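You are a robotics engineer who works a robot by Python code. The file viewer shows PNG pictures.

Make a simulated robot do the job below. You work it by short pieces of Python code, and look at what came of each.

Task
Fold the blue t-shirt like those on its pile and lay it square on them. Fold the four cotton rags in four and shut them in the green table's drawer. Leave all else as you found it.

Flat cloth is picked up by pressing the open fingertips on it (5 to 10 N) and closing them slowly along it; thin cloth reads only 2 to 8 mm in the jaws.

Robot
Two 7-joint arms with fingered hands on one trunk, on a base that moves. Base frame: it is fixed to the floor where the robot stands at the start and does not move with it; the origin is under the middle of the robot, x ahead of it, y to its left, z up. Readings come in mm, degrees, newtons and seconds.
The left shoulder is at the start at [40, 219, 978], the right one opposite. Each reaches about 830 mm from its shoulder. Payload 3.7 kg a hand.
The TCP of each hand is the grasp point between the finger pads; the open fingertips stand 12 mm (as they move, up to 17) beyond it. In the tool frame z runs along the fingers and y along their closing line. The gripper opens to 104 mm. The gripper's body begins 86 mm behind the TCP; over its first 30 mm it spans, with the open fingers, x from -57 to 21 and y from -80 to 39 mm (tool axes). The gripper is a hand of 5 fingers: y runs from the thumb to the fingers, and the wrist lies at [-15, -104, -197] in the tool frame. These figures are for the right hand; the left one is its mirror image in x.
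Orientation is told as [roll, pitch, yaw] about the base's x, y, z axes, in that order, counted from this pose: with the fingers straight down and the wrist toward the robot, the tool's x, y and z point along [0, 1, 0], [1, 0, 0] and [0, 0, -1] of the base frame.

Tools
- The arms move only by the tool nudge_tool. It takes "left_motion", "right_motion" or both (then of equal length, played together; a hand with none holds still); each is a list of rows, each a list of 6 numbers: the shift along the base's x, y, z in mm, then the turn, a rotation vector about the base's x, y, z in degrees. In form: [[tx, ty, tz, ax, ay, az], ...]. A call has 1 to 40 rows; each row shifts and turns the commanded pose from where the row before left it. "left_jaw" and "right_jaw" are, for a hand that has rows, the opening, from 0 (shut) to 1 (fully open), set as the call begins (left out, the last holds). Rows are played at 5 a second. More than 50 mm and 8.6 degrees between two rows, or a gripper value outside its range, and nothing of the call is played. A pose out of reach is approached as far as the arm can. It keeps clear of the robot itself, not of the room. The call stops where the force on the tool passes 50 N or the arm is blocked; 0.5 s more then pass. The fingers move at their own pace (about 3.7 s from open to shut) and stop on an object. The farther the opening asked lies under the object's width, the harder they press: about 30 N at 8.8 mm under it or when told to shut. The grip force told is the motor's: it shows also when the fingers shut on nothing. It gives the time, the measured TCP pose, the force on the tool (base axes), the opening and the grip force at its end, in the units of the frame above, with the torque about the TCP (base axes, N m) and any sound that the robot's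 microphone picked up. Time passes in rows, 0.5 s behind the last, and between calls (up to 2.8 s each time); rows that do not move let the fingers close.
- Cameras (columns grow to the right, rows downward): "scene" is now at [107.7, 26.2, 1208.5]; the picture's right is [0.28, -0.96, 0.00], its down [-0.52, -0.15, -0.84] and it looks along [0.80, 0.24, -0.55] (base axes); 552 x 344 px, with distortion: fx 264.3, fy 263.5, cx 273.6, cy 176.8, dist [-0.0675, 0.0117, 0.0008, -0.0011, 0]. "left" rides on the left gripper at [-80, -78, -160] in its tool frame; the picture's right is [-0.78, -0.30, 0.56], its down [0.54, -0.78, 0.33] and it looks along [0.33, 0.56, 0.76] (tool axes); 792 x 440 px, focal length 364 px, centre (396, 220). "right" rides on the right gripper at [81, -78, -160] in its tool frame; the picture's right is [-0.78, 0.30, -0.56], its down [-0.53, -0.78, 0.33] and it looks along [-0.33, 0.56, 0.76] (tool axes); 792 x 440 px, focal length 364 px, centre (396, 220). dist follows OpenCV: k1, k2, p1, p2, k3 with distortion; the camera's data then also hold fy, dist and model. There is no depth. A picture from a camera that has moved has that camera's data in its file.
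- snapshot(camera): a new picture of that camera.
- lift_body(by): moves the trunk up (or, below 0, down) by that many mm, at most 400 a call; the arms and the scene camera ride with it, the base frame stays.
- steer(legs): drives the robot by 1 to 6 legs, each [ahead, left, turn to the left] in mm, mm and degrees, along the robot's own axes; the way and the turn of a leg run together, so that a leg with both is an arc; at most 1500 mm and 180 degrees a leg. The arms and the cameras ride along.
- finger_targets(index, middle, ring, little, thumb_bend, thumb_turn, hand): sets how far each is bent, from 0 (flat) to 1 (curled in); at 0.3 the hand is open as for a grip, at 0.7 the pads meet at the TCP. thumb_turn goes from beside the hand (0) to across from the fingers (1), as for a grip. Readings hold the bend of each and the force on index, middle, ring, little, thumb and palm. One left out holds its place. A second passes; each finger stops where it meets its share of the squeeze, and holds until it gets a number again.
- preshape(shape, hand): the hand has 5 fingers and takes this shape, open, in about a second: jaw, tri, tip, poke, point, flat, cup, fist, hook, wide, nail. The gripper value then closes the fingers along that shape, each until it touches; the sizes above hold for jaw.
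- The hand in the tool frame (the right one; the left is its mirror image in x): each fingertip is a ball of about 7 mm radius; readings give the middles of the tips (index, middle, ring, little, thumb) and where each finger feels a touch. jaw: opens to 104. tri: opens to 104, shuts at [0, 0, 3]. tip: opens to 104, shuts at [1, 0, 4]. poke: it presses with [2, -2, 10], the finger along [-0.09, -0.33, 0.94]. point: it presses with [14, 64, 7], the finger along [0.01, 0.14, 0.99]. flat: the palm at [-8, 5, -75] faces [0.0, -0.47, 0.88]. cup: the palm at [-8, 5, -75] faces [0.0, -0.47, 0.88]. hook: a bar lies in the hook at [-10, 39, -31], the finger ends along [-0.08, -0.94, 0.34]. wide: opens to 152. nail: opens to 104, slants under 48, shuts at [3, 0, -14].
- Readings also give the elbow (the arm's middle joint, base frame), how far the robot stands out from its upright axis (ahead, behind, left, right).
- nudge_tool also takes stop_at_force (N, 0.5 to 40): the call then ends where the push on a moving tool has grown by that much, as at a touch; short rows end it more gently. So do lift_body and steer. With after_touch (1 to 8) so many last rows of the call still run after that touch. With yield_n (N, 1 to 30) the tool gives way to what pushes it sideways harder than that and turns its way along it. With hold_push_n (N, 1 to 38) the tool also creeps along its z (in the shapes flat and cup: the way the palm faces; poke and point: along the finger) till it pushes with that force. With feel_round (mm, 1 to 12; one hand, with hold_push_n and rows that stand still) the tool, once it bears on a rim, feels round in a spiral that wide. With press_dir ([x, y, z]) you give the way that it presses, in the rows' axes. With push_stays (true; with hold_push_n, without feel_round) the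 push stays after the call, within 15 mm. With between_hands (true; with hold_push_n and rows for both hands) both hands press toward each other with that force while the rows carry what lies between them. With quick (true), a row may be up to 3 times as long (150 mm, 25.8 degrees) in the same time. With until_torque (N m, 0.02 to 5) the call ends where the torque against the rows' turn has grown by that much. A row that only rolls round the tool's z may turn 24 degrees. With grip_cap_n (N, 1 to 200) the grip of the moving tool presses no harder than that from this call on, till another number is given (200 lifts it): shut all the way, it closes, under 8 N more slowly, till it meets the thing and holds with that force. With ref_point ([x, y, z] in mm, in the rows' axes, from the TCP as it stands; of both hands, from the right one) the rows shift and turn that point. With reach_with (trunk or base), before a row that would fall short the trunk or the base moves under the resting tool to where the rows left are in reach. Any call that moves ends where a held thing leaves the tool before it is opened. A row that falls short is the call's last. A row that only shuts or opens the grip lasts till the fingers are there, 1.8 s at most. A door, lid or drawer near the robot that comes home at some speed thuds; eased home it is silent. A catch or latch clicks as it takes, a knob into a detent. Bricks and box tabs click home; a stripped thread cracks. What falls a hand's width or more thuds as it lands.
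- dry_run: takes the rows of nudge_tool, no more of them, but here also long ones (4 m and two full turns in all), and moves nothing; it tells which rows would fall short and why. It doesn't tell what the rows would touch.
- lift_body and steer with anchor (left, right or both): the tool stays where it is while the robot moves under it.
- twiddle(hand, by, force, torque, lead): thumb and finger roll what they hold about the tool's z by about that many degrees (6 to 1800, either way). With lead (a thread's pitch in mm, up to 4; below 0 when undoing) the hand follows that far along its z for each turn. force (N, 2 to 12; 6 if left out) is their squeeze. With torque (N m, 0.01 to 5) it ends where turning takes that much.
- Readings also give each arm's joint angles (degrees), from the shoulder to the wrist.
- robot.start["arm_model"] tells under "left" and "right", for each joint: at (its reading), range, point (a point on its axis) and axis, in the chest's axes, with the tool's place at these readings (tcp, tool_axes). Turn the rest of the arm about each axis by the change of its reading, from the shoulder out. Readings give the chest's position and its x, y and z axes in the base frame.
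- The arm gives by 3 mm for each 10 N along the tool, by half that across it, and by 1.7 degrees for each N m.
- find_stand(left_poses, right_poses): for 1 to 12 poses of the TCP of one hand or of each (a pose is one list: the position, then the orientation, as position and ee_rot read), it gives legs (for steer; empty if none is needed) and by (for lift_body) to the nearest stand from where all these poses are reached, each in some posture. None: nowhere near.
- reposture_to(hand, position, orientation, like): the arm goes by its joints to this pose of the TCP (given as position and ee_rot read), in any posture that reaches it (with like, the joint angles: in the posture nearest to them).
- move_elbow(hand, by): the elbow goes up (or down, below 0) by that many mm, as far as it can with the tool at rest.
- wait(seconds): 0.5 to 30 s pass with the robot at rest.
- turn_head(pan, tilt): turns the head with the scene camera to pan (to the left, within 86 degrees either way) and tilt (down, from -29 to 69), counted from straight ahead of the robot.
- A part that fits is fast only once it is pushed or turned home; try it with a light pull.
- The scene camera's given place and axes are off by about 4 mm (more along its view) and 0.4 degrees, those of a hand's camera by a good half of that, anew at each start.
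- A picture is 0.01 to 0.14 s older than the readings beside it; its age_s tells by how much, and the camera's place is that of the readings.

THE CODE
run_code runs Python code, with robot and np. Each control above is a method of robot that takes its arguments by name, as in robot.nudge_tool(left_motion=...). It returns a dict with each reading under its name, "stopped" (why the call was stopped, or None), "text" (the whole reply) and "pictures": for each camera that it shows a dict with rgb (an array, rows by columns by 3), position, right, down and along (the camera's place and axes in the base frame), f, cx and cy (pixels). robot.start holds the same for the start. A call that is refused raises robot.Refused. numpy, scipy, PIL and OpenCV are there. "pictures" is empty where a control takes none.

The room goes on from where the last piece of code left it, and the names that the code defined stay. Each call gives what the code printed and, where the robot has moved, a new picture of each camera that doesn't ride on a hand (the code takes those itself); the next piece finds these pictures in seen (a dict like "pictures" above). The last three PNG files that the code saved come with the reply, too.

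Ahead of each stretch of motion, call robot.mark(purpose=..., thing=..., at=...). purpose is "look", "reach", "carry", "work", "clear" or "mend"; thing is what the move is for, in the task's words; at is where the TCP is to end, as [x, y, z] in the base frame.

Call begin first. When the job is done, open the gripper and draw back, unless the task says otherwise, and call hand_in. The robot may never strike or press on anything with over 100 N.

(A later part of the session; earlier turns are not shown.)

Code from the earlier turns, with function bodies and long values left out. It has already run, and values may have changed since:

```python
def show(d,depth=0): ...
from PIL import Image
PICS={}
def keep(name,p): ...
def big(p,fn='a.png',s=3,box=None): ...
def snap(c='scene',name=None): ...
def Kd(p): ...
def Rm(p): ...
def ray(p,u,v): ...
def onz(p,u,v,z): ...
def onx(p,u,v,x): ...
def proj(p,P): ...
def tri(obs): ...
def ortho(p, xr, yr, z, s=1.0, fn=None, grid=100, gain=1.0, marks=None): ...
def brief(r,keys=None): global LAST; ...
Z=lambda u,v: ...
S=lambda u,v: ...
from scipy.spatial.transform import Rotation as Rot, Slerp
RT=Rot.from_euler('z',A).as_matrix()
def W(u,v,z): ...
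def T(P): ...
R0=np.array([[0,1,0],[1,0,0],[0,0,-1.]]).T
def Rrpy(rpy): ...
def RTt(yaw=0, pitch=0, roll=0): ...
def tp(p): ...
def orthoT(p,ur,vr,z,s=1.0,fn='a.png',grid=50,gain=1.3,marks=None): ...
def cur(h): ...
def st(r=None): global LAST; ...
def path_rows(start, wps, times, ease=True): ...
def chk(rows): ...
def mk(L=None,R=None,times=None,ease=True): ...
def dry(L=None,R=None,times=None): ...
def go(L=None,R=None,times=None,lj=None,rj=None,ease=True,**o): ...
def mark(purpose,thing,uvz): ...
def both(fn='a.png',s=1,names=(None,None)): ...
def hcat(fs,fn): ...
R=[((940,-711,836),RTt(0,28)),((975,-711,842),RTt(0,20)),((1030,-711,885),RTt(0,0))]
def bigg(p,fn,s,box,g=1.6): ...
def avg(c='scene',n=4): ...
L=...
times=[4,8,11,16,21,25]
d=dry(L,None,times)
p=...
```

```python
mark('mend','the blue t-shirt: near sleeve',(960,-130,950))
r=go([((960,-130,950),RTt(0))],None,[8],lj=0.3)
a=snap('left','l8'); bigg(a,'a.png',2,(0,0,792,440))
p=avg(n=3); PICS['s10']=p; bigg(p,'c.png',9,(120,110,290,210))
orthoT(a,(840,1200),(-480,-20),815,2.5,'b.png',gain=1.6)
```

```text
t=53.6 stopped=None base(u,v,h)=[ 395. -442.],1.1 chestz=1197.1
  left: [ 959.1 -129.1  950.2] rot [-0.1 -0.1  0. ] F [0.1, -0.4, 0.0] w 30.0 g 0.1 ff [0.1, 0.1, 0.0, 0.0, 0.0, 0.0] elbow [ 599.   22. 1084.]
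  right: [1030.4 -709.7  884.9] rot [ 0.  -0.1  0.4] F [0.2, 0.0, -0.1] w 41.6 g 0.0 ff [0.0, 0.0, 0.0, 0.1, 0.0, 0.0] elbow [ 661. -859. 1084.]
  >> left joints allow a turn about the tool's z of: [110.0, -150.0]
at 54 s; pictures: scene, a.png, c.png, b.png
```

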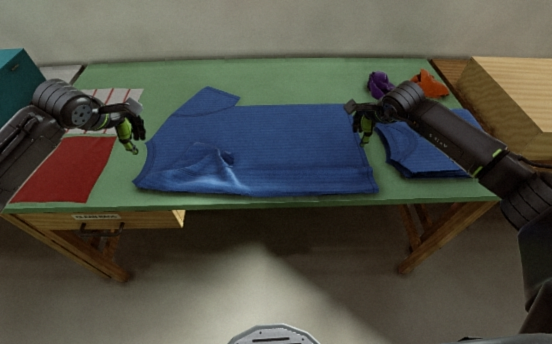

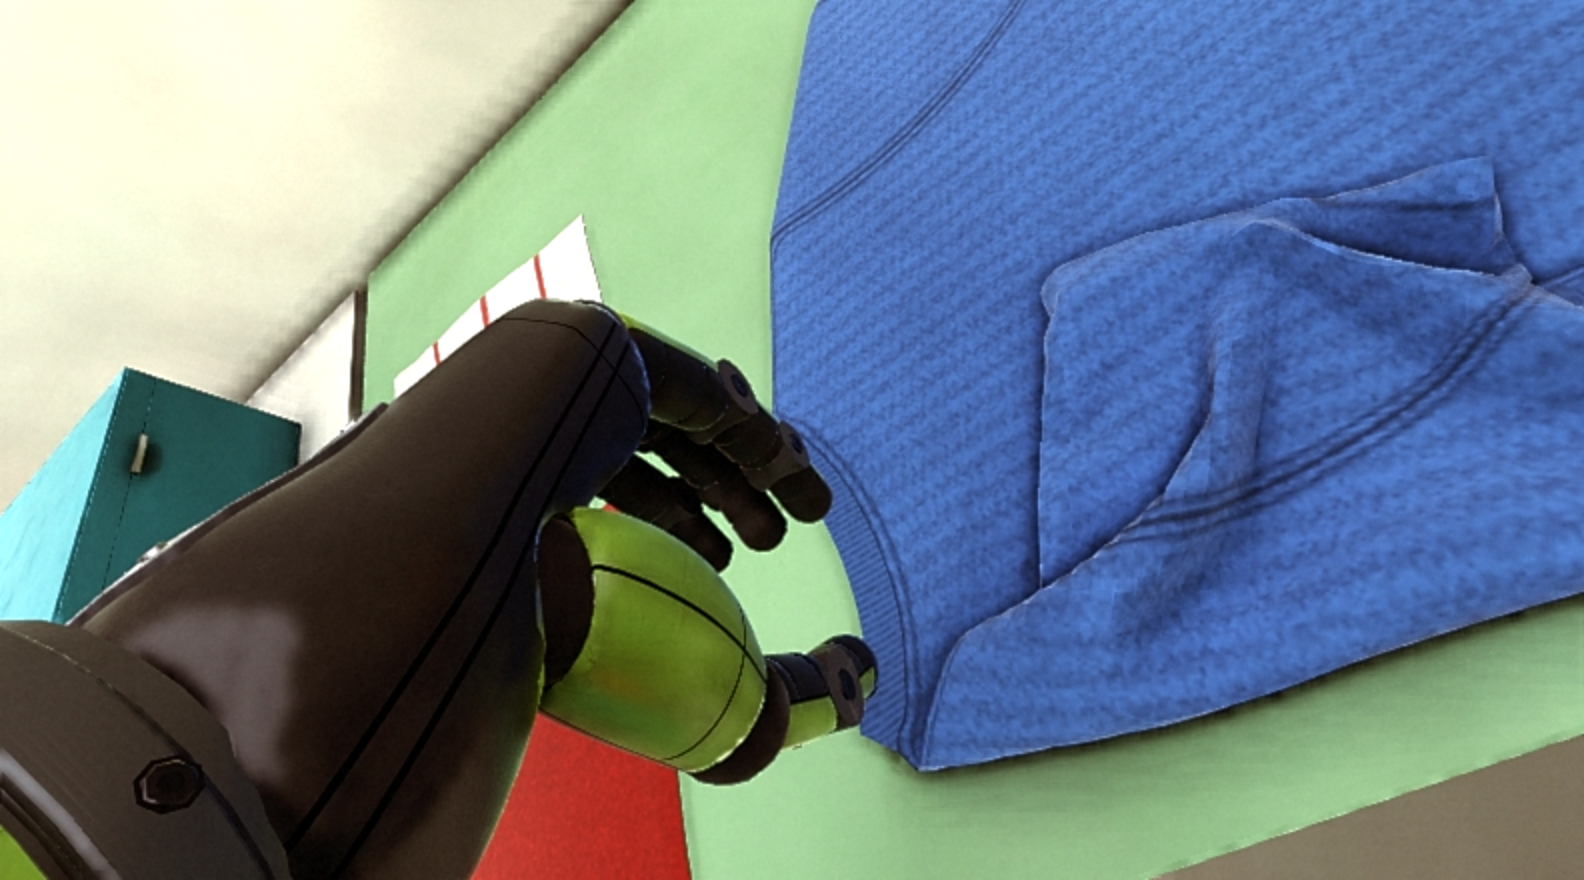

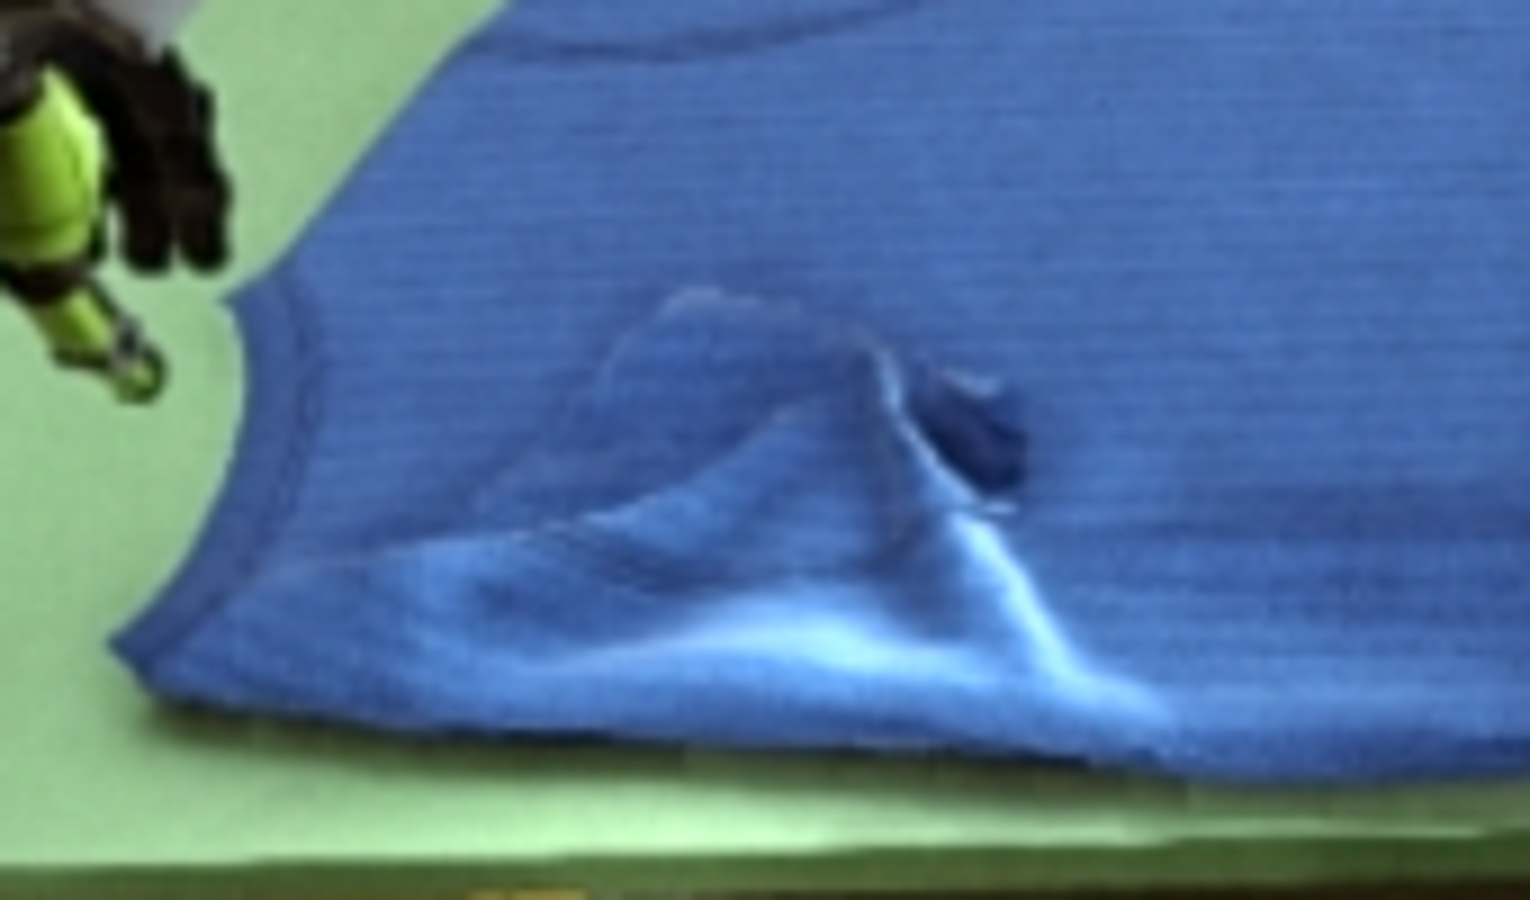

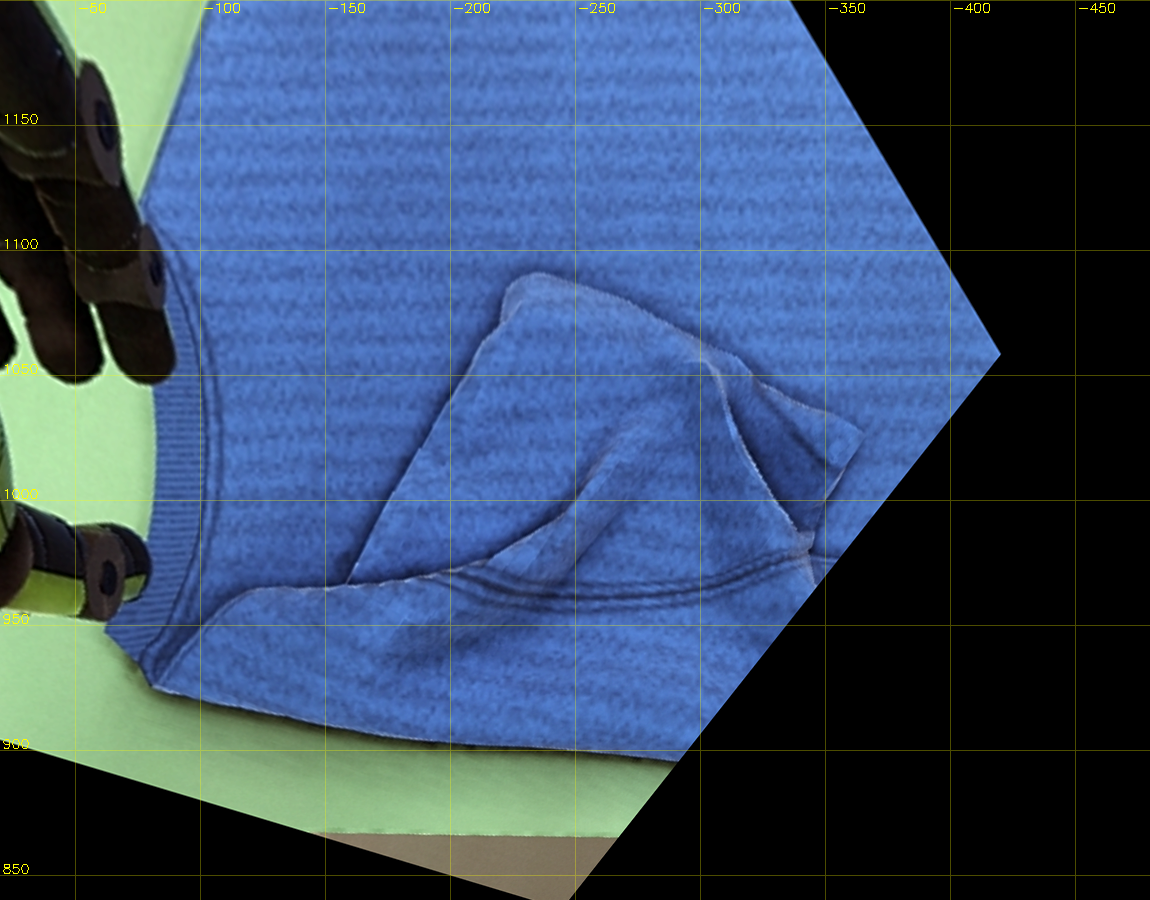

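```python
mark('mend','the blue t-shirt: roll the near fold back at the shoulder',(905,-142,828))
r=go([((953,-150,875),RTt(0)),((951,-152,828),RTt(0)),((920,-146,828),RTt(0))],None,[4,8,13],lj=0.06)
a=snap('left','l9'); bigg(a,'a.png',2,(0,0,792,440))
p=avg(n=2); orthoT(p,(800,1200),(-500,0),812,2.5,'b.png')
```

```text
t=56.6 stopped=None base(u,v,h)=[ 395. -442.],1.1 chestz=1197.7
  left: [ 920.1 -146.4  828.9] rot [-0.1 -0.2  0.1] F [0.1, 0.0, -0.3] w 6.4 g 0.1 ff [0.0, 0.0, 0.0, 0.1, 0.0, 0.1] elbow [ 563.   22. 1043.]
  right: [1030.2 -709.8  884.9] rot [ 0.  -0.1  0.4] F [0.0, -0.1, -0.2] w 41.6 g 0.1 ff [0.1, 0.1, 0.1, 0.0, 0.0, 0.1] elbow [ 661. -859. 1084.]
  >> left joints allow a turn about the tool's z of: [130.0, -160.0]
at 57 s; pictures: scene, a.png, b.png
```

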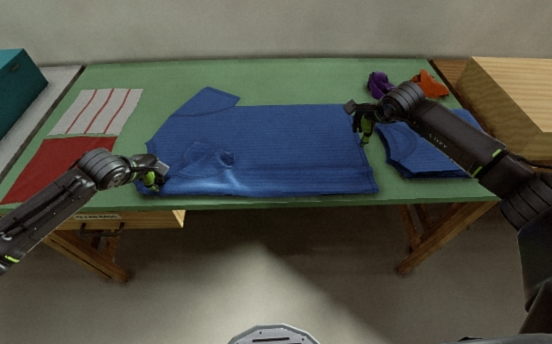

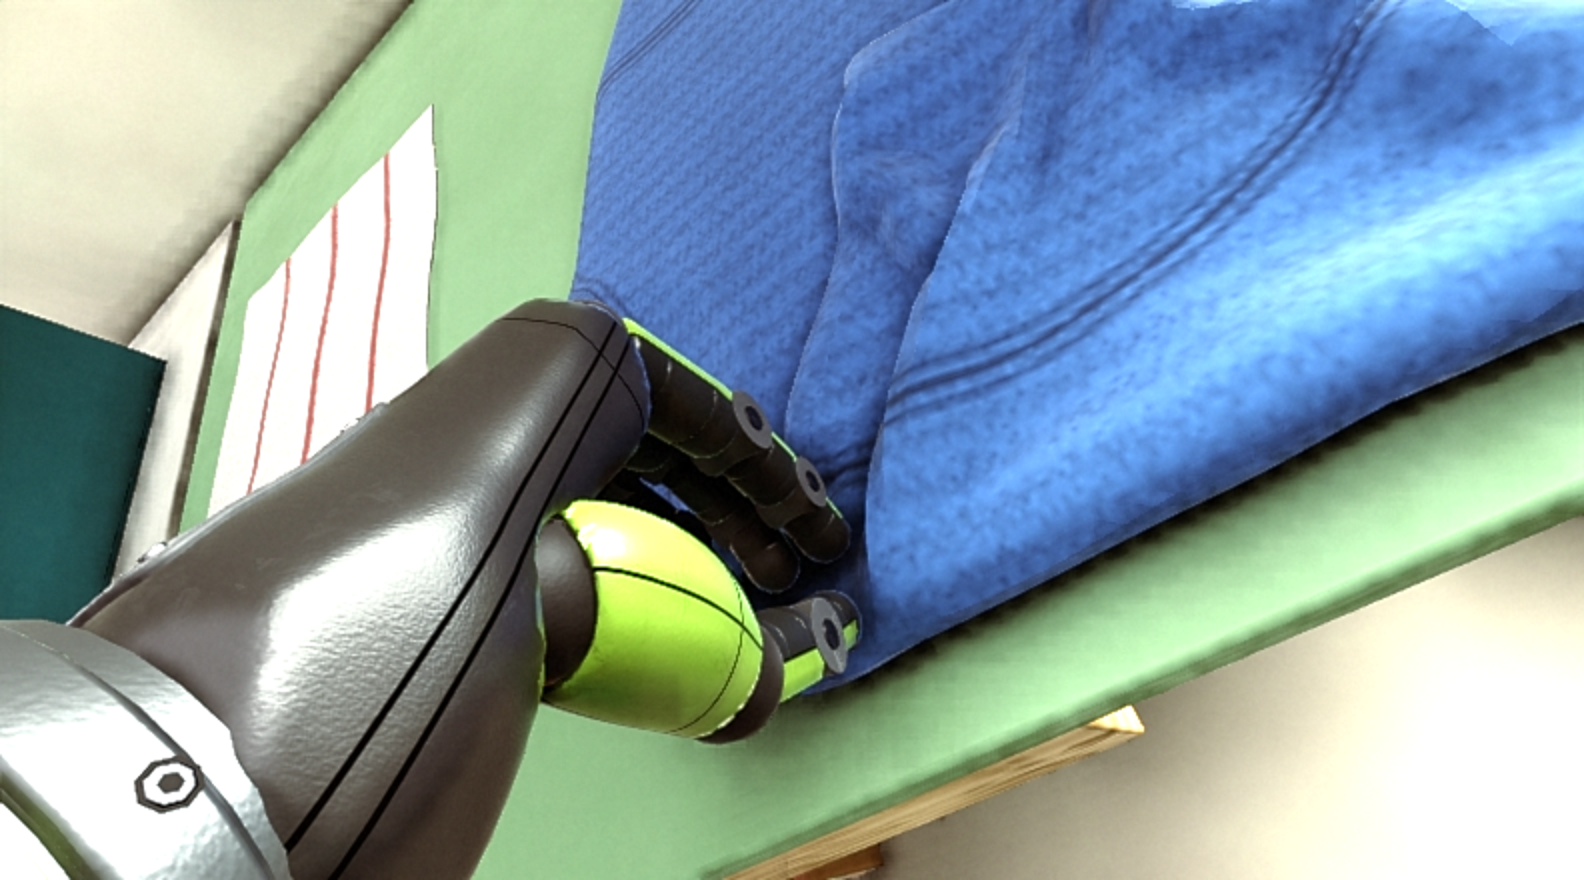

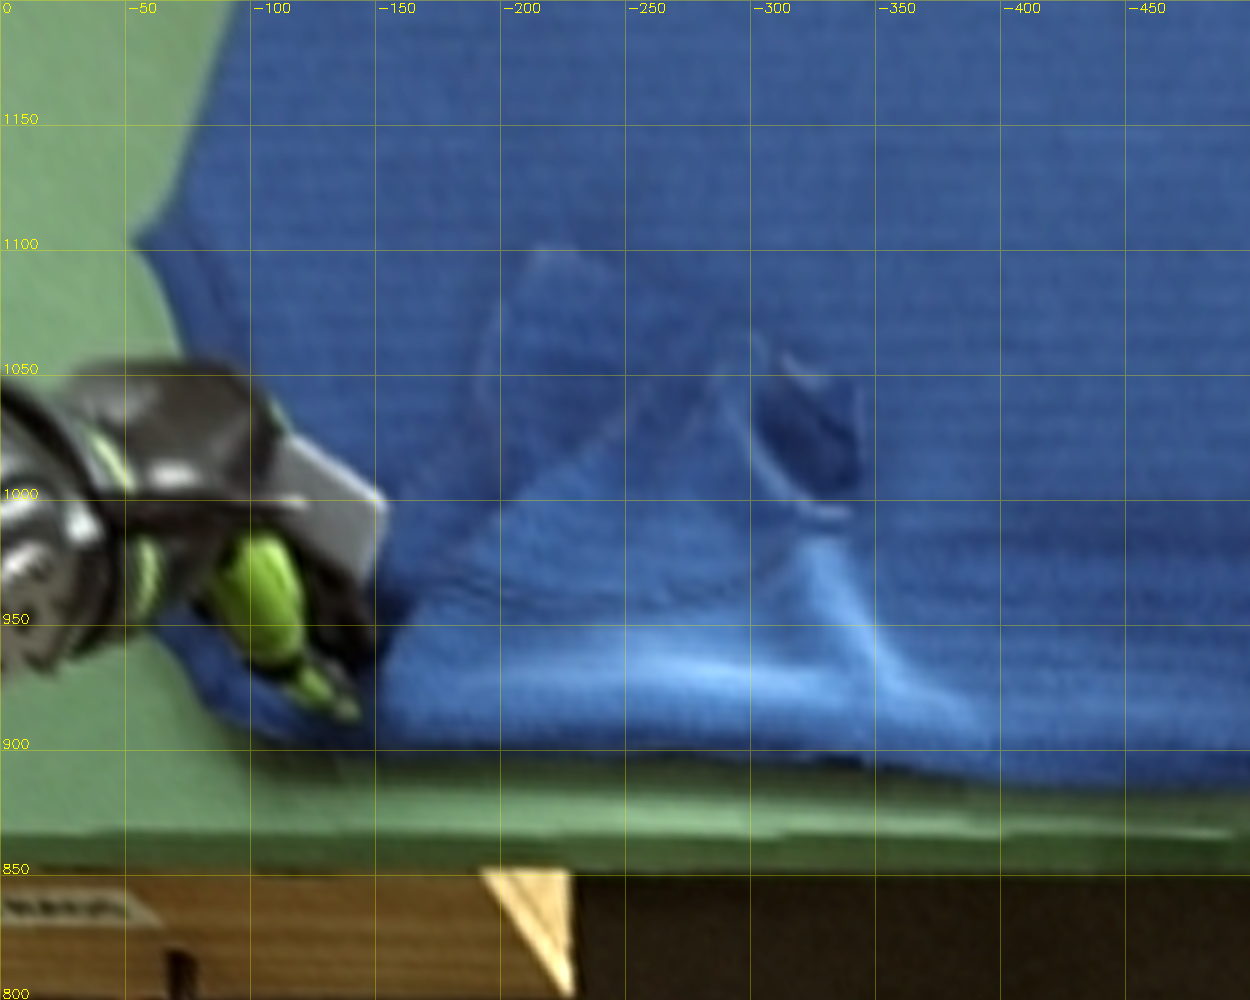

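```python
r=go([((900,-141,827),RTt(0)),((903,-138,850),RTt(0)),((960,-130,930),RTt(0))],None,[4,7,12])
a=snap('left','l10'); bigg(a,'a.png',2,(0,0,792,440),1.3)
p=avg(n=2); PICS['s11']=p; orthoT(p,(750,1500),(-1000,50),810,1.3,'b.png')
orthoT(a,(840,1200),(-480,-20),815,2.5,'c.png',gain=1.4)
```

```text
t=59.5 stopped=None base(u,v,h)=[ 395. -442.],1.1 chestz=1197.6
  left: [ 961.  -130.3  929.1] rot [0.3 0.1 0. ] F [0.1, 0.0, -0.1] w 6.0 g 0.0 ff [0.0, 0.1, 0.0, 0.1, 0.0, 0.0] elbow [ 599.   19. 1076.]
  right: [1030.7 -710.   884.7] rot [ 0.  -0.1  0.4] F [0.1, -0.2, 0.4] w 41.6 g 0.0 ff [0.1, 0.0, 0.0, 0.0, 0.0, 0.0] elbow [ 661. -859. 1084.]
  >> left joints allow a turn about the tool's z of: [110.0, -140.0]
at 59 s; pictures: scene, a.png, b.png, c.png
```

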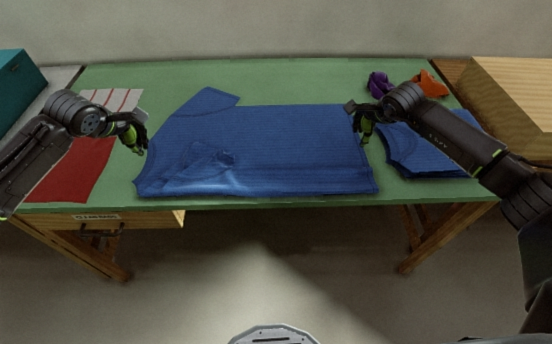

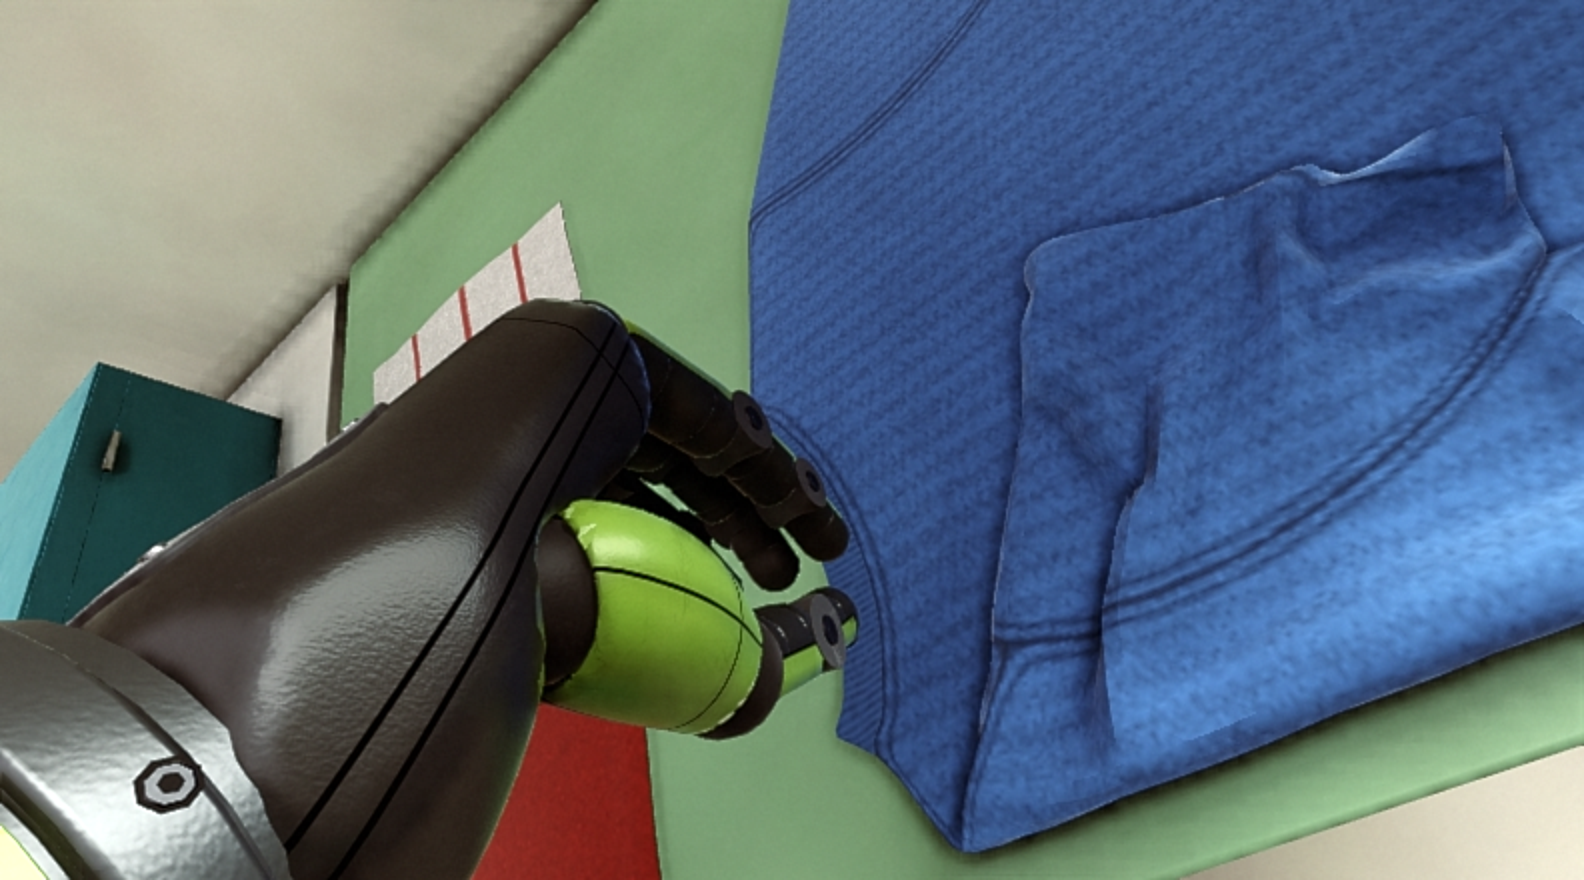

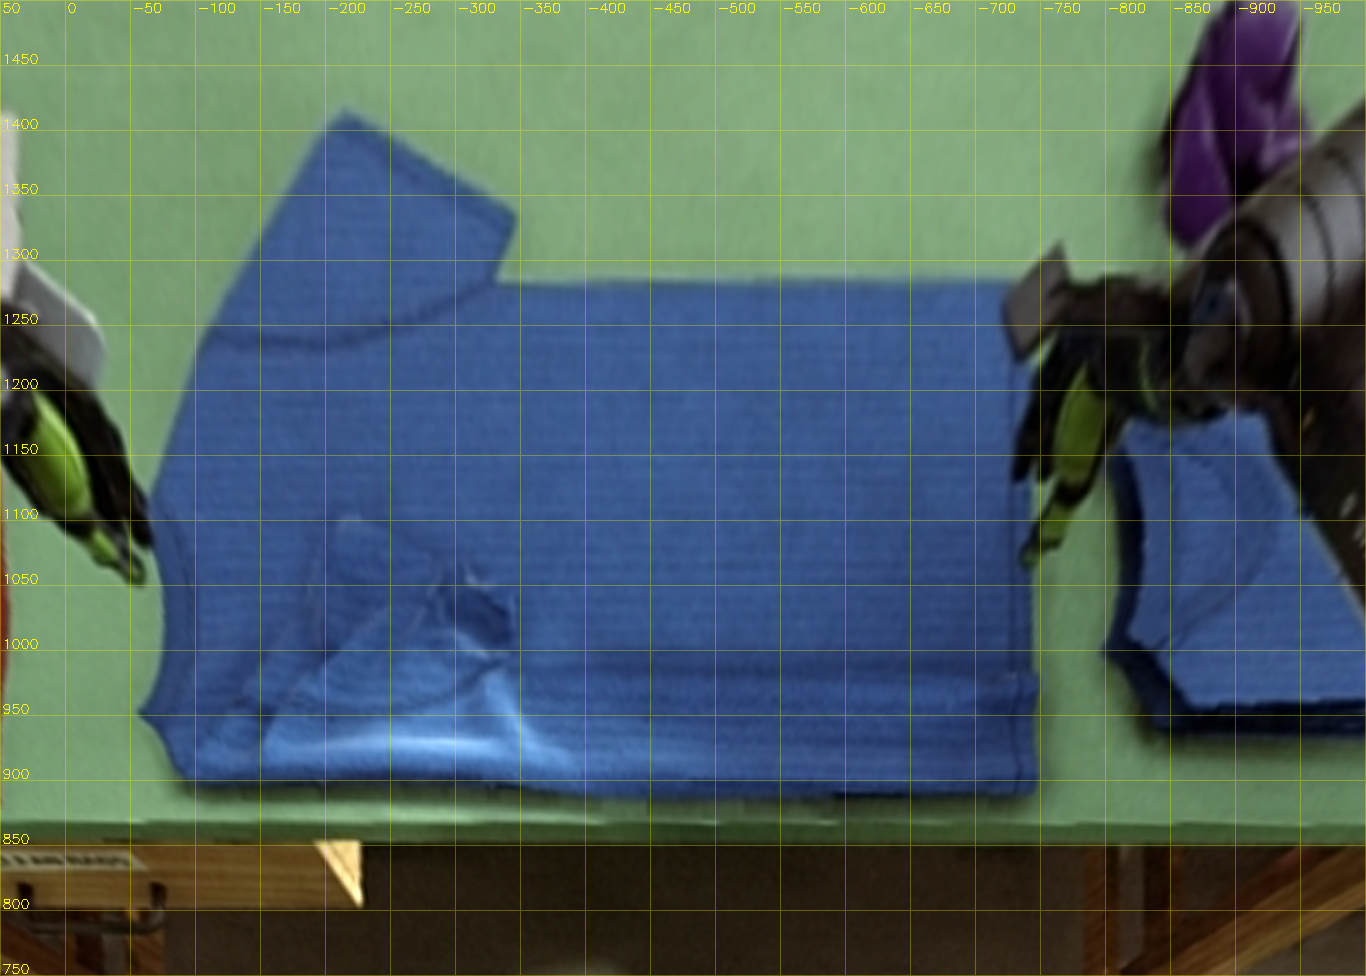

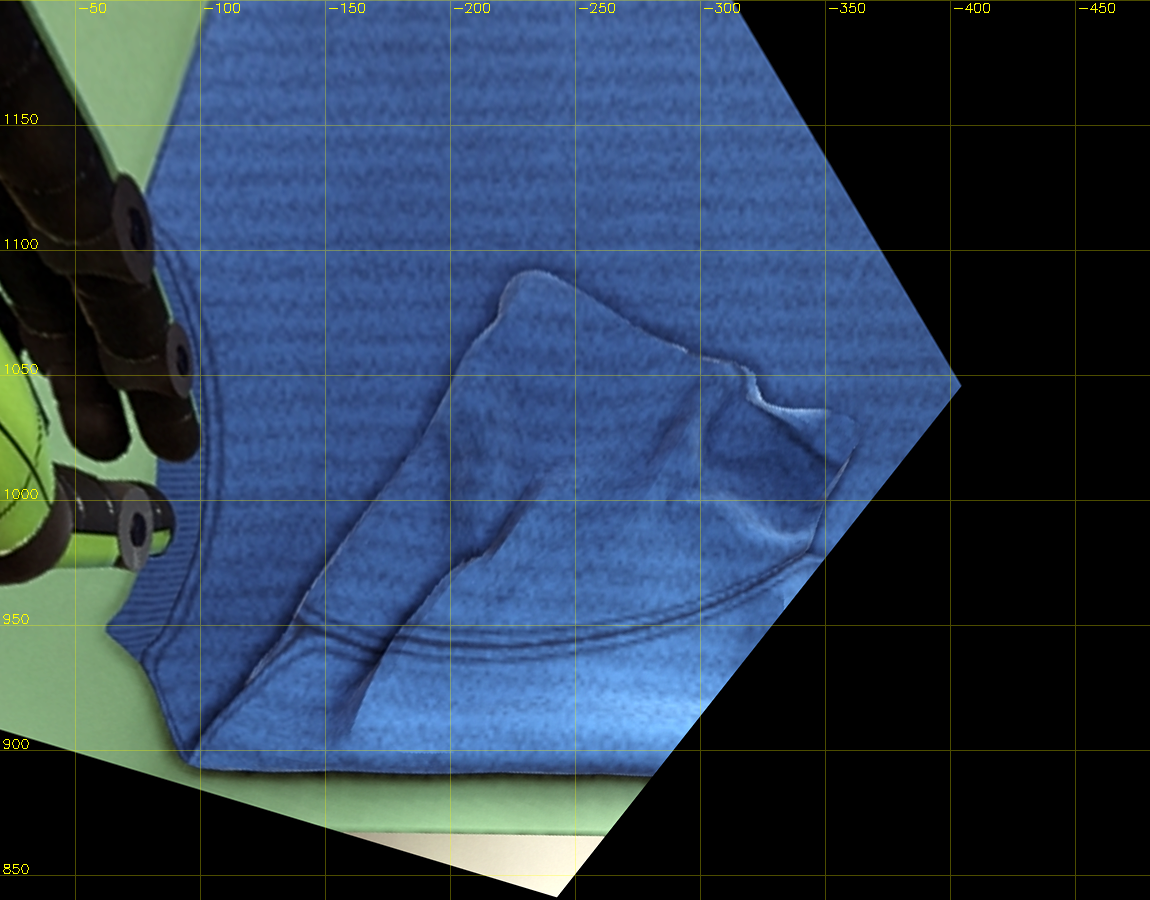

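```python
def base():
    b=LAST['robot x, y, heading']; return T([b[0],b[1],0])[:2], b[2]-4.2
def drive_to(u,v,h,**o):
    p,h0=base(); d=np.array([u,v])-p
    c,s=np.cos(np.radians(h0)),np.sin(np.radians(h0))
    leg=[float(c*d[0]+s*d[1]),float(-s*d[0]+c*d[1]),float(h-h0)]
    print('leg',np.round(leg,1))
    r=robot.steer(legs=[leg],**o); st(r); return r
mark('reach','the blue t-shirt: far sleeve and hem corner',(1378,-216,818))
r=drive_to(655,-412,-5)
p=avg(n=2); PICS['s12']=p; orthoT(p,(750,1500),(-1000,50),810,1.3,'b.png')
a,b=both('a.png',1,('l11','r11'))
dry([((1376,-218,817),RTt())],[((1248,-715,817),RTt())],[10])
```

```text
leg [260.5  24.5  -6.1]
t=61.8 stopped=None base(u,v,h)=[ 663. -428.],-5.6 chestz=1197.6
  left: [1257.6 -182.3  930.7] rot [ 0.3 -0.1 -6.5] F [0.3, -0.3, -0.3] w 6.0 g 0.1 ff [0.0, 0.0, 0.0, 0.1, 0.0, 0.0] elbow [ 916.    7. 1076.]
  right: [1261.9 -766.9  886.1] rot [-0.  -0.2 -6.1] F [0.1, 0.0, -0.1] w 41.6 g 0.1 ff [0.0, 0.0, 0.1, 0.1, 0.0, 0.0] elbow [ 879. -874. 1084.]
{'left_motion': (np.float64(20.8), np.float64(0.8)), 'right_motion': (np.float64(10.9), np.float64(0.8))}
every row is in reach
left fingertips at the last pose, as now bent (base frame): [[1401.0, -122.0, 812.0], [1399.0, -105.0, 812.0], [1399.0, -88.0, 816.0], [1399.0, -73.0, 828.0], [1379.0, -118.0, 813.0]]
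right fingertips at the last pose, as now bent (base frame): [[1326.0, -614.0, 812.0], [1327.0, -631.0, 812.0], [1329.0, -648.0, 816.0], [1332.0, -663.0, 828.0], [1270.0, -624.0, 813.0]]
at 62 s; pictures: scene, b.png, a.png
```

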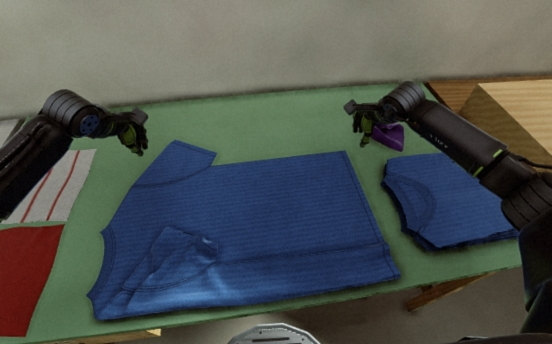

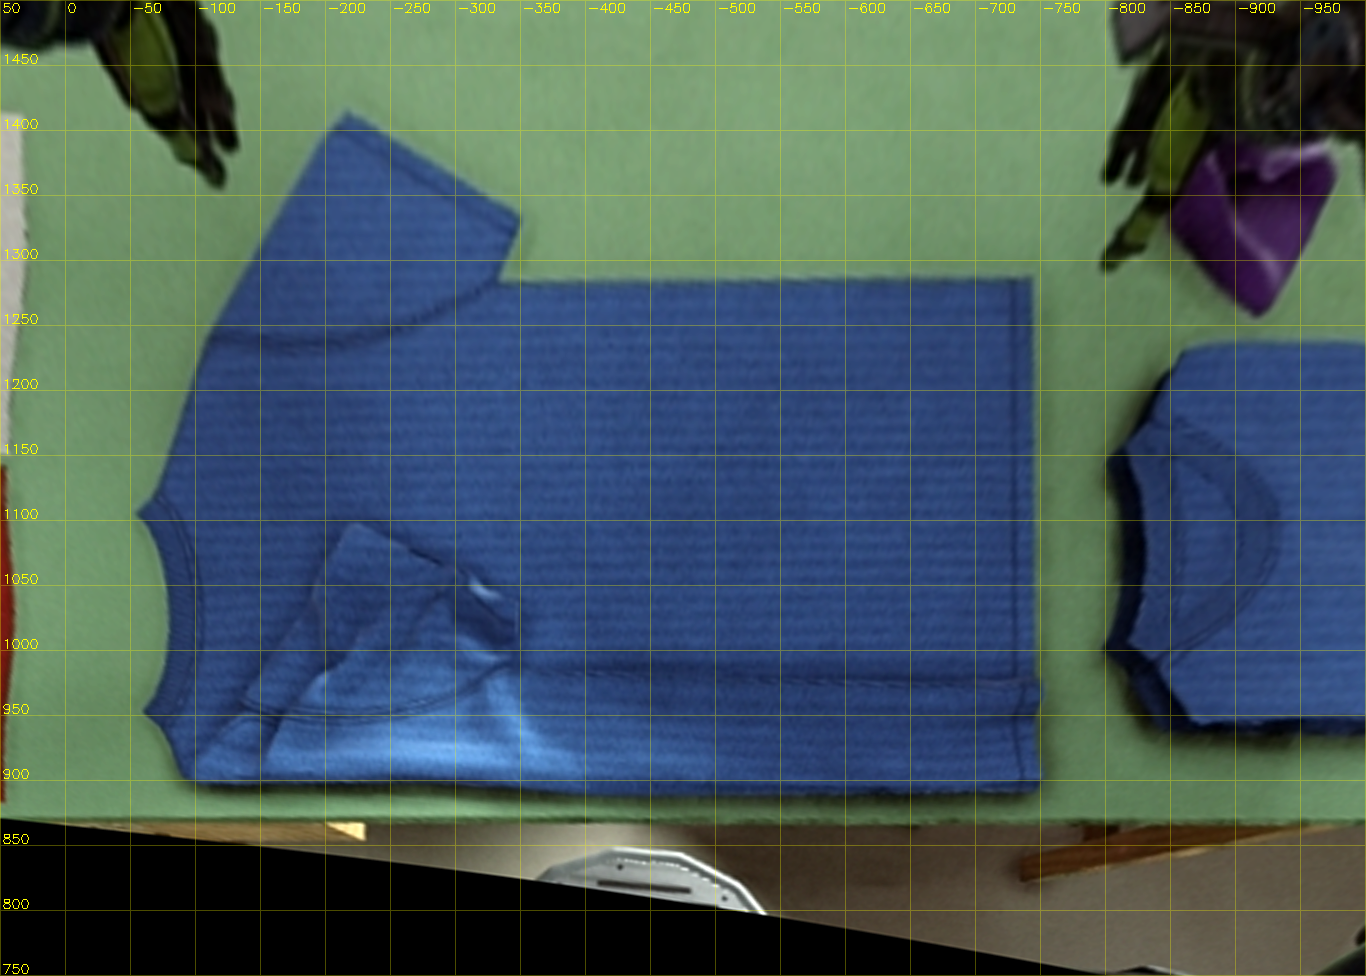

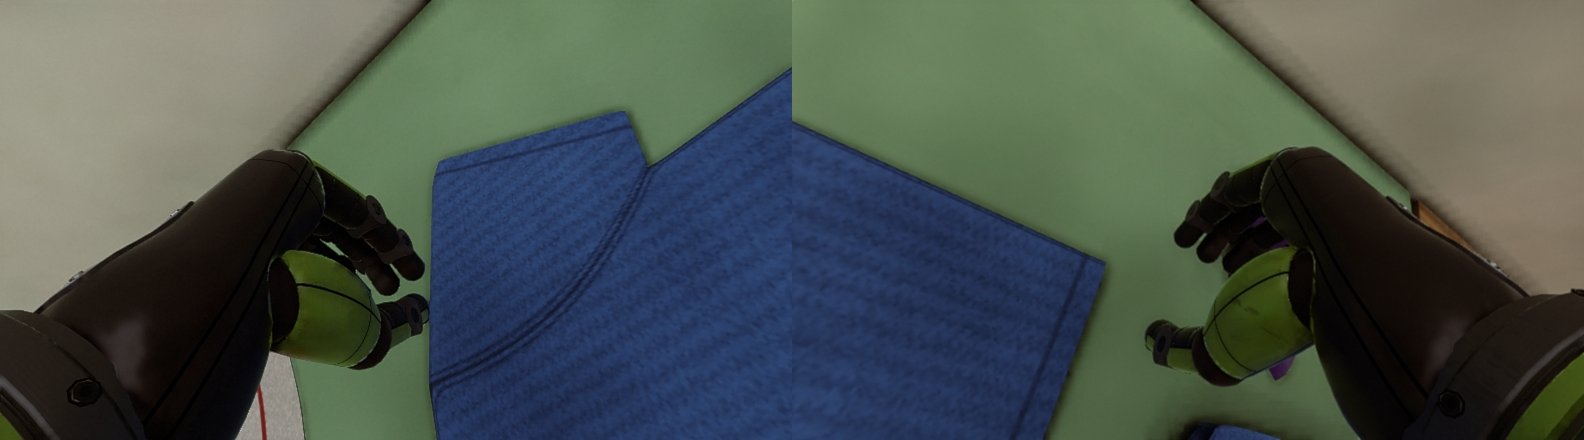

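```python
def px(p,u,v,z=809): return T(onz(p,u,v,z)).round(1)
print(px(a,438,162),px(a,625,111),px(a,649,167),px(a,431,385),px(b,313,262),px(b,0,122))
L=[((1378,-222,817),RTt()),((1330,-222,905),RTt(0,-8)),((1180,-222,990),RTt(0,-25)),((1040,-222,930),RTt(0,-42)),((980,-222,848),RTt(0,-55))]
R=[((1256,-717,817),RTt()),((1225,-717,860),RTt(0,-8)),((1170,-717,880),RTt(0,-25)),((1125,-717,865),RTt(0,-42)),((1103,-717,836),RTt(0,-55))]
d=dry(L,R,[8,14,21,28,34])
```

```text
[1410.1 -222.   809. ] [1326.1 -358.   809. ] [1279.5 -337.7  809. ] [1238.  -113.6  809. ] [1287.8 -746.1  809. ] [1287.3 -568.1  809. ]
{'left_motion': (np.float64(39.8), np.float64(2.4)), 'right_motion': (np.float64(19.1), np.float64(2.4))}
left hand would fall short: row 25, 26, 27, 28 (row 25: joint 4 at its end (1 is at the shoulder); short by 25.0 mm and 2.0 degrees; another posture of the arm reaches the last pose; with reach_with the robot looks for a place from which the rows are in reach)
right hand would fall short: row 21, 25, 29, 33 (row 21: joint 5 at its end (1 is at the shoulder); short by 7.0 mm and 3.0 degrees; another posture of the arm reaches the last pose; with reach_with the robot looks for a place from which the rows are in reach)
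left fingertips at the last pose, as now bent (base frame): [[1005.0, -155.0, 853.0], [1004.0, -138.0, 853.0], [1000.0, -121.0, 856.0], [990.0, -107.0, 863.0], [992.0, -150.0, 836.0]]
right fingertips at the last pose, as now bent (base frame): [[1173.0, -627.0, 855.0], [1174.0, -644.0, 855.0], [1173.0, -662.0, 858.0], [1165.0, -677.0, 866.0], [1140.0, -636.0, 809.0]]
at 62 s; pictures: scene
```

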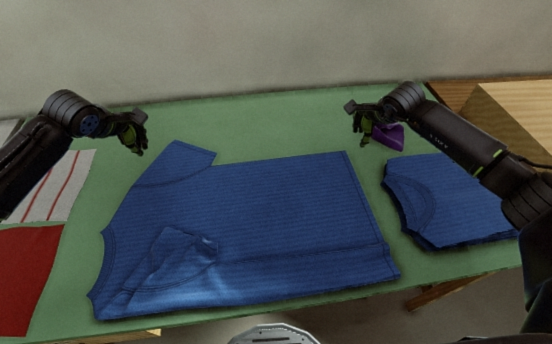

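```python
print(LAST['left_joint angles'],LAST['right_joint angles'])
def dry(L=None,R=None,times=None,quiet=False):
    kw=mk(L,R,times)
    r=robot.dry_run(**kw); 
    t='\n'.join(l for l in r['text'].split('\n') if 'fingertips' not in l)
    if not quiet: print({k:tuple(float(x) for x in chk(v)) for k,v in kw.items()},t[:900])
    return r
for pr in (-30,-18):
    L=[((1378,-222,817),RTt()),((1320,-222,895),RTt(0,-4)),((1175,-222,945),RTt(0,-12)),((1055,-222,895),RTt(0,-22)),((982,-222,848),RTt(0,-30))]
    R=[((1256,-717,817),RTt()),((1225,-717,858),RTt(0,pr*.15)),((1170,-717,876),RTt(0,pr*.45)),((1125,-717,862),RTt(0,pr*.75)),((1103,-717,836),RTt(0,pr))]
    d=dry(L,R,[8,14,21,28,34])
```

```text
[50.3, 51.6, -46.4, 95.9, 47.4, -70.4, 33.0] [60.1, 42.6, -62.2, 77.9, -133.0, 59.8, -144.4]
{'left_motion': (39.7, 1.4), 'right_motion': (19.0, 1.3)} left hand would fall short: row 29, 30 (row 29: joint 4 at its end (1 is at the shoulder); short by 16.0 mm and 1.0 degrees; another posture of the arm reaches the last pose; with reach_with the robot looks for a place from which the rows are in reach)
right hand would fall short: row 26, 28, 33 (row 26: joint 5 at its end (1 is at the shoulder); short by 6.0 mm and 1.0 degrees; another posture of the arm reaches the last pose; with reach_with the robot looks for a place from which the rows are in reach)
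{'left_motion': (39.7, 1.4), 'right_motion': (19.0, 0.8)} left hand would fall short: row 29, 30 (row 29: joint 4 at its end (1 is at the shoulder); short by 16.0 mm and 1.0 degrees; another posture of the arm reaches the last pose; with reach_with the robot looks for a place from which the rows are in reach)
right hand would fall short: row 33 (row 33: joint 5, 7 at its end (1 is at the shoulder); short by 4.0 mm and 1.0 degrees; another posture of the arm reaches the last pose; with reach_with the robot looks for a place from which the rows are in reach)
at 62 s; pictures: scene
```

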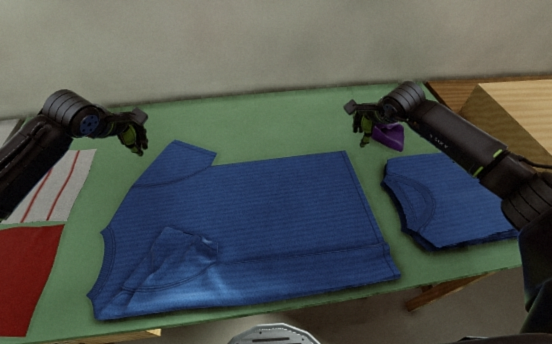

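```python
from scipy.optimize import least_squares
AM=robot.start['arm_model']
def rotv(ax,a):
    K=np.array([[0,-ax[2],ax[1]],[ax[2],0,-ax[0]],[-ax[1],ax[0],0]]); return np.eye(3)+np.sin(a)*K+(1-np.cos(a))*K@K
AMn={h:dict(at=np.array(AM[h]['at']),pt=np.array(AM[h]['point']),ax=np.array(AM[h]['axis'])/np.linalg.norm(AM[h]['axis'],axis=1)[:,None],tcp=np.array(AM[h]['tcp']),Rt=np.array(AM[h]['tool_axes']).T,rg=np.array(AM[h]['range'])) for h in ('left','right')}
def fk(h,q,full=False):
    m=AMn[h]; R=np.eye(3); t=np.zeros(3); pts=[];axs=[]
    for i in range(7):
        pts.append(R@m['pt'][i]+t); axs.append(R@m['ax'][i])
        Ri=rotv(m['ax'][i],np.radians(q[i]-m['at'][i])); ti=m['pt'][i]-Ri@m['pt'][i]
        t=R@ti+t; R=R@Ri
    p=R@m['tcp']+t; Rr=R@m['Rt']
    return (p,Rr,np.array(pts),np.array(axs)) if full else (p,Rr)
def stand():
    c=T(LAST['chest position']); return (c[0],c[1],base()[1],c[2])
def to_chest(S,uvz,rot):
    Rh=Rot.from_euler('z',S[2],degrees=True).as_matrix()
    p=Rh.T@(np.array(uvz,float)-[S[0],S[1],S[3]])
    Rw=RT.T@rot.as_matrix()@R0
    return p,Rh.T@Rw
def ik(h,p,Rd,q0,it=60,w=0.0):
    m=AMn[h]; q=np.array(q0,float); lo,hi=m['rg'][:,0]+3,m['rg'][:,1]-3; mid=(lo+hi)/2; half=(hi-lo)/2
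    for k in range(it):
        pp,Rr,pts,axs=fk(h,q,True)
        e=np.r_[(p-pp)/300,Rot.from_matrix(Rd@Rr.T).as_rotvec()]
        J=np.vstack([np.cross(axs,pp-pts).T/300,axs.T])
        Jp=J.T@np.linalg.inv(J@J.T+1e-3*np.eye(6))
        g=-((q-mid)/half)**5*0.3*(1 if k<it-10 else 0)
        dq=Jp@e+(np.eye(7)-Jp@J)@g
        n=np.abs(dq).max()
        if n>0.3: dq*=0.3/n
        q=np.clip(q+np.degrees(dq),lo,hi)
    pp,Rr,pts,axs=fk(h,q,True)
    return q,np.linalg.norm(p-pp),np.degrees(np.linalg.norm(Rot.from_matrix(Rd@Rr.T).as_rotvec())),pts
def track(h,S,wps,q0,pr=True,it=30):
    q=np.array(q0,float); out=[]
    for w in wps:
        p,Rd=to_chest(S,*w); q,e,ea,pts=ik(h,p,Rd,q,it)
        out.append((q,e,ea,pts))
        if pr: print(h[0],np.round(w[0]),q.round(),'err',round(e),round(ea),'elbow',pts[3].round())
    return out
S=stand(); print(S)
for h in ('left','right'):
    p,Rr=fk(h,LAST[h+'_joint angles']); print(p.round(),to_chest(S,T(LAST[h+'_position']),Rrpy(LAST[h+'_ee_rot']))[0].round())
R=[((1256,-717,817),RTt()),((1225,-717,858),RTt(0,-5)),((1170,-717,876),RTt(0,-14)),((1125,-717,862),RTt(0,-22)),((1103,-717,836),RTt(0,-30))]
_=track('right',S,R,LAST['right_joint angles'])
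_=track('right',S,R,[60,42,-62,78,47,-60,36])
_=track('left',S,L,LAST['left_joint angles'])
print('yaw sweeps')
for h,q0,v in (('right',LAST['right_joint angles'],-100),('right',[60,42,-62,78,47,-60,36],-100),('left',LAST['left_joint angles'],100)):
    for sg in (1,-1):
        _=track(h,(0,0,0,1200),[((480,v,900),RTt(sg*y)) for y in (0,30,60,90,120)],q0)
```

```text
(np.float64(665.0258238784693), np.float64(-429.5588825466925), -5.6, np.float64(1197.5999999999997))
[ 566.  303. -265.] [ 566.  304. -267.]
[ 626. -278. -310.] [ 627. -277. -311.]
r [1256 -717  817] [  74.   39.  -99.   74. -127.   40. -130.] err 0 0 elbow [ 287. -404.  -74.]
r [1225 -717  858] [  75.   48.  -96.   91. -139.   45. -119.] err 0 0 elbow [ 257. -443.  -61.]
r [1170 -717  876] [  57.   59.  -79.  110. -159.   50. -112.] err 0 0 elbow [ 193. -481.  -95.]
r [1125 -717  862] [  10.   52.  -33.  120. -161.   51. -128.] err 41 13 elbow [  93. -462. -198.]
r [1103 -717  836] [ -13.   19.   -1.  119. -161.   38. -169.] err 23 10 elbow [  -7. -323. -296.]
r [1256 -717  817] [ 54.  37. -64.  74.  42. -53.  34.] err 0 0 elbow [ 258. -394. -149.]
r [1225 -717  858] [ 51.  45. -61.  91.  37. -56.  42.] err 0 0 elbow [ 229. -431. -142.]
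r [1170 -717  876] [ 40.  55. -57. 110.  22. -54.  56.] err 0 0 elbow [ 173. -470. -142.]
r [1125 -717  862] [ 24.  60. -52. 119.   1. -49.  69.] err 0 0 elbow [ 121. -487. -151.]
r [1103 -717  836] [  8.  58. -45. 119. -23. -43.  81.] err 0 0 elbow [  79. -482. -175.]
l [1378 -222  817] [ 58.  24. -52.  45.  39. -50.  25.] err 0 0 elbow [ 297.  332. -145.]
l [1320 -222  895] [ 54.  39. -53.  81.  36. -64.  41.] err 0 0 elbow [ 253.  408. -138.]
l [1175 -222  945] [ 43.  61. -53. 125.  26. -74.  65.] err 0 0 elbow [ 164.  488. -113.]
l [1055 -222  895] [ 13.  69. -56. 141. -14. -74.  86.] err 27 4 elbow [  79.  510. -120.]
l [ 982 -222  848] [-12.  66. -59. 141. -53. -75.  98.] err 1 0 elbow [  19.  501. -144.]
yaw sweeps
r [ 480 -100  900] [  80.   37.  -99.  114. -141.   75.  -93.] err 0 0 elbow [ 301. -393.  -47.]
r [ 480 -100  900] [  82.   44. -100.  112. -131.   51. -127.] err 0 0 elbow [ 278. -425.  -37.]
r [ 480 -100  900] [  89.   44. -108.  102.  -94.   35. -169.] err 9 13 elbow [ 281. -425.   -9.]
r [ 480 -100  900] [  62.   34.  -64.   82.  -86.   71. -169.] err 42 62 elbow [ 286. -380. -119.]
r [ 480 -100  900] [  66.   15.  -57.   54.  -87.   94. -169.] err 66 98 elbow [ 326. -287. -117.]
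r [ 480 -100  900] [  80.   37.  -99.  114. -141.   75.  -93.] err 0 0 elbow [ 301. -393.  -47.]
r [ 480 -100  900] [  94.   23. -114.  108. -127.   86.  -57.] err 0 0 elbow [ 338. -327.   12.]
r [ 480 -100  900] [  97.   12. -119.   96. -107.   92.  -34.] err 0 0 elbow [ 351. -270.   32.]
r [ 480 -100  900] [  96.    6. -120.   80.  -90.   98.  -18.] err 0 0 elbow [ 355. -235.   26.]
r [ 480 -100  900] [  93.    3. -118.   65.  -76.  103.   -3.] err 0 0 elbow [ 357. -219.    9.]
r [ 480 -100  900] [ 61.  36. -76. 114.  32. -85.  74.] err 0 0 elbow [ 277. -390. -123.]
r [ 480 -100  900] [ 62.  43. -76. 112.  47. -63.  40.] err 0 0 elbow [ 257. -423. -108.]
r [ 480 -100  900] [ 63.  44. -74. 102.  75. -54.  -6.] err 0 0 elbow [ 257. -427. -102.]
r [ 480 -100  900] [ 63.  38. -68.  88.  96. -68. -49.] err 0 0 elbow [ 276. -399. -113.]
r [ 480 -100  900] [ 68.  29. -72.  72. 106. -85. -82.] err 0 0 elbow [ 308. -356. -100.]
r [ 480 -100  900] [ 61.  36. -76. 114.  32. -85.  74.] err 0 0 elbow [ 277. -390. -123.]
r [ 480 -100  900] [ 76.  27. -93. 108.  41. -99. 111.] err 0 0 elbow [ 321. -346.  -72.]
r [ 480 -100  900] [  89.   16. -108.   96.   64. -101.  142.] err 0 0 elbow [ 349. -288.  -11.]
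r [ 480 -100  900] [  94.    7. -115.   80.   87. -101.  162.] err 0 0 elbow [ 356. -242.   13.]
r [ 480 -100  900] [  98.   -0. -129.   65.  114.  -97.  169.] err 4 6 elbow [ 355. -203.   34.]
l [480 100 900] [ 57.  35. -71. 114.  30. -87.  70.] err 0 0 elbow [ 269.  385. -142.]
l [480 100 900] [  73.   27.  -90.  108.   39. -100.  109.] err 0 0 elbow [318. 346. -83.]
l [480 100 900] [  89.   16. -108.   96.   64. -101.  142.] err 0 0 elbow [349. 288. -12.]
l [480 100 900] [  94.    8. -115.   80.   87. -101.  162.] err 0 0 elbow [356. 242.  13.]
l [480 100 900] [  98.   -0. -129.   65.  114.  -97.  169.] err 4 6 elbow [355. 203.  35.]
l [480 100 900] [ 57.  35. -71. 114.  30. -87.  70.] err 0 0 elbow [ 269.  385. -142.]
l [480 100 900] [ 60.  43. -72. 112.  46. -64.  39.] err 0 0 elbow [ 254.  421. -118.]
l [480 100 900] [ 62.  44. -72. 102.  74. -55.  -7.] err 0 0 elbow [ 255.  425. -108.]
l [480 100 900] [ 62.  38. -67.  88.  95. -68. -50.] err 0 0 elbow [ 275.  398. -115.]
l [480 100 900] [ 68.  29. -72.  72. 106. -85. -82.] err 0 0 elbow [ 308.  355. -100.]
at 62 s; pictures: none, as the robot has not moved
```

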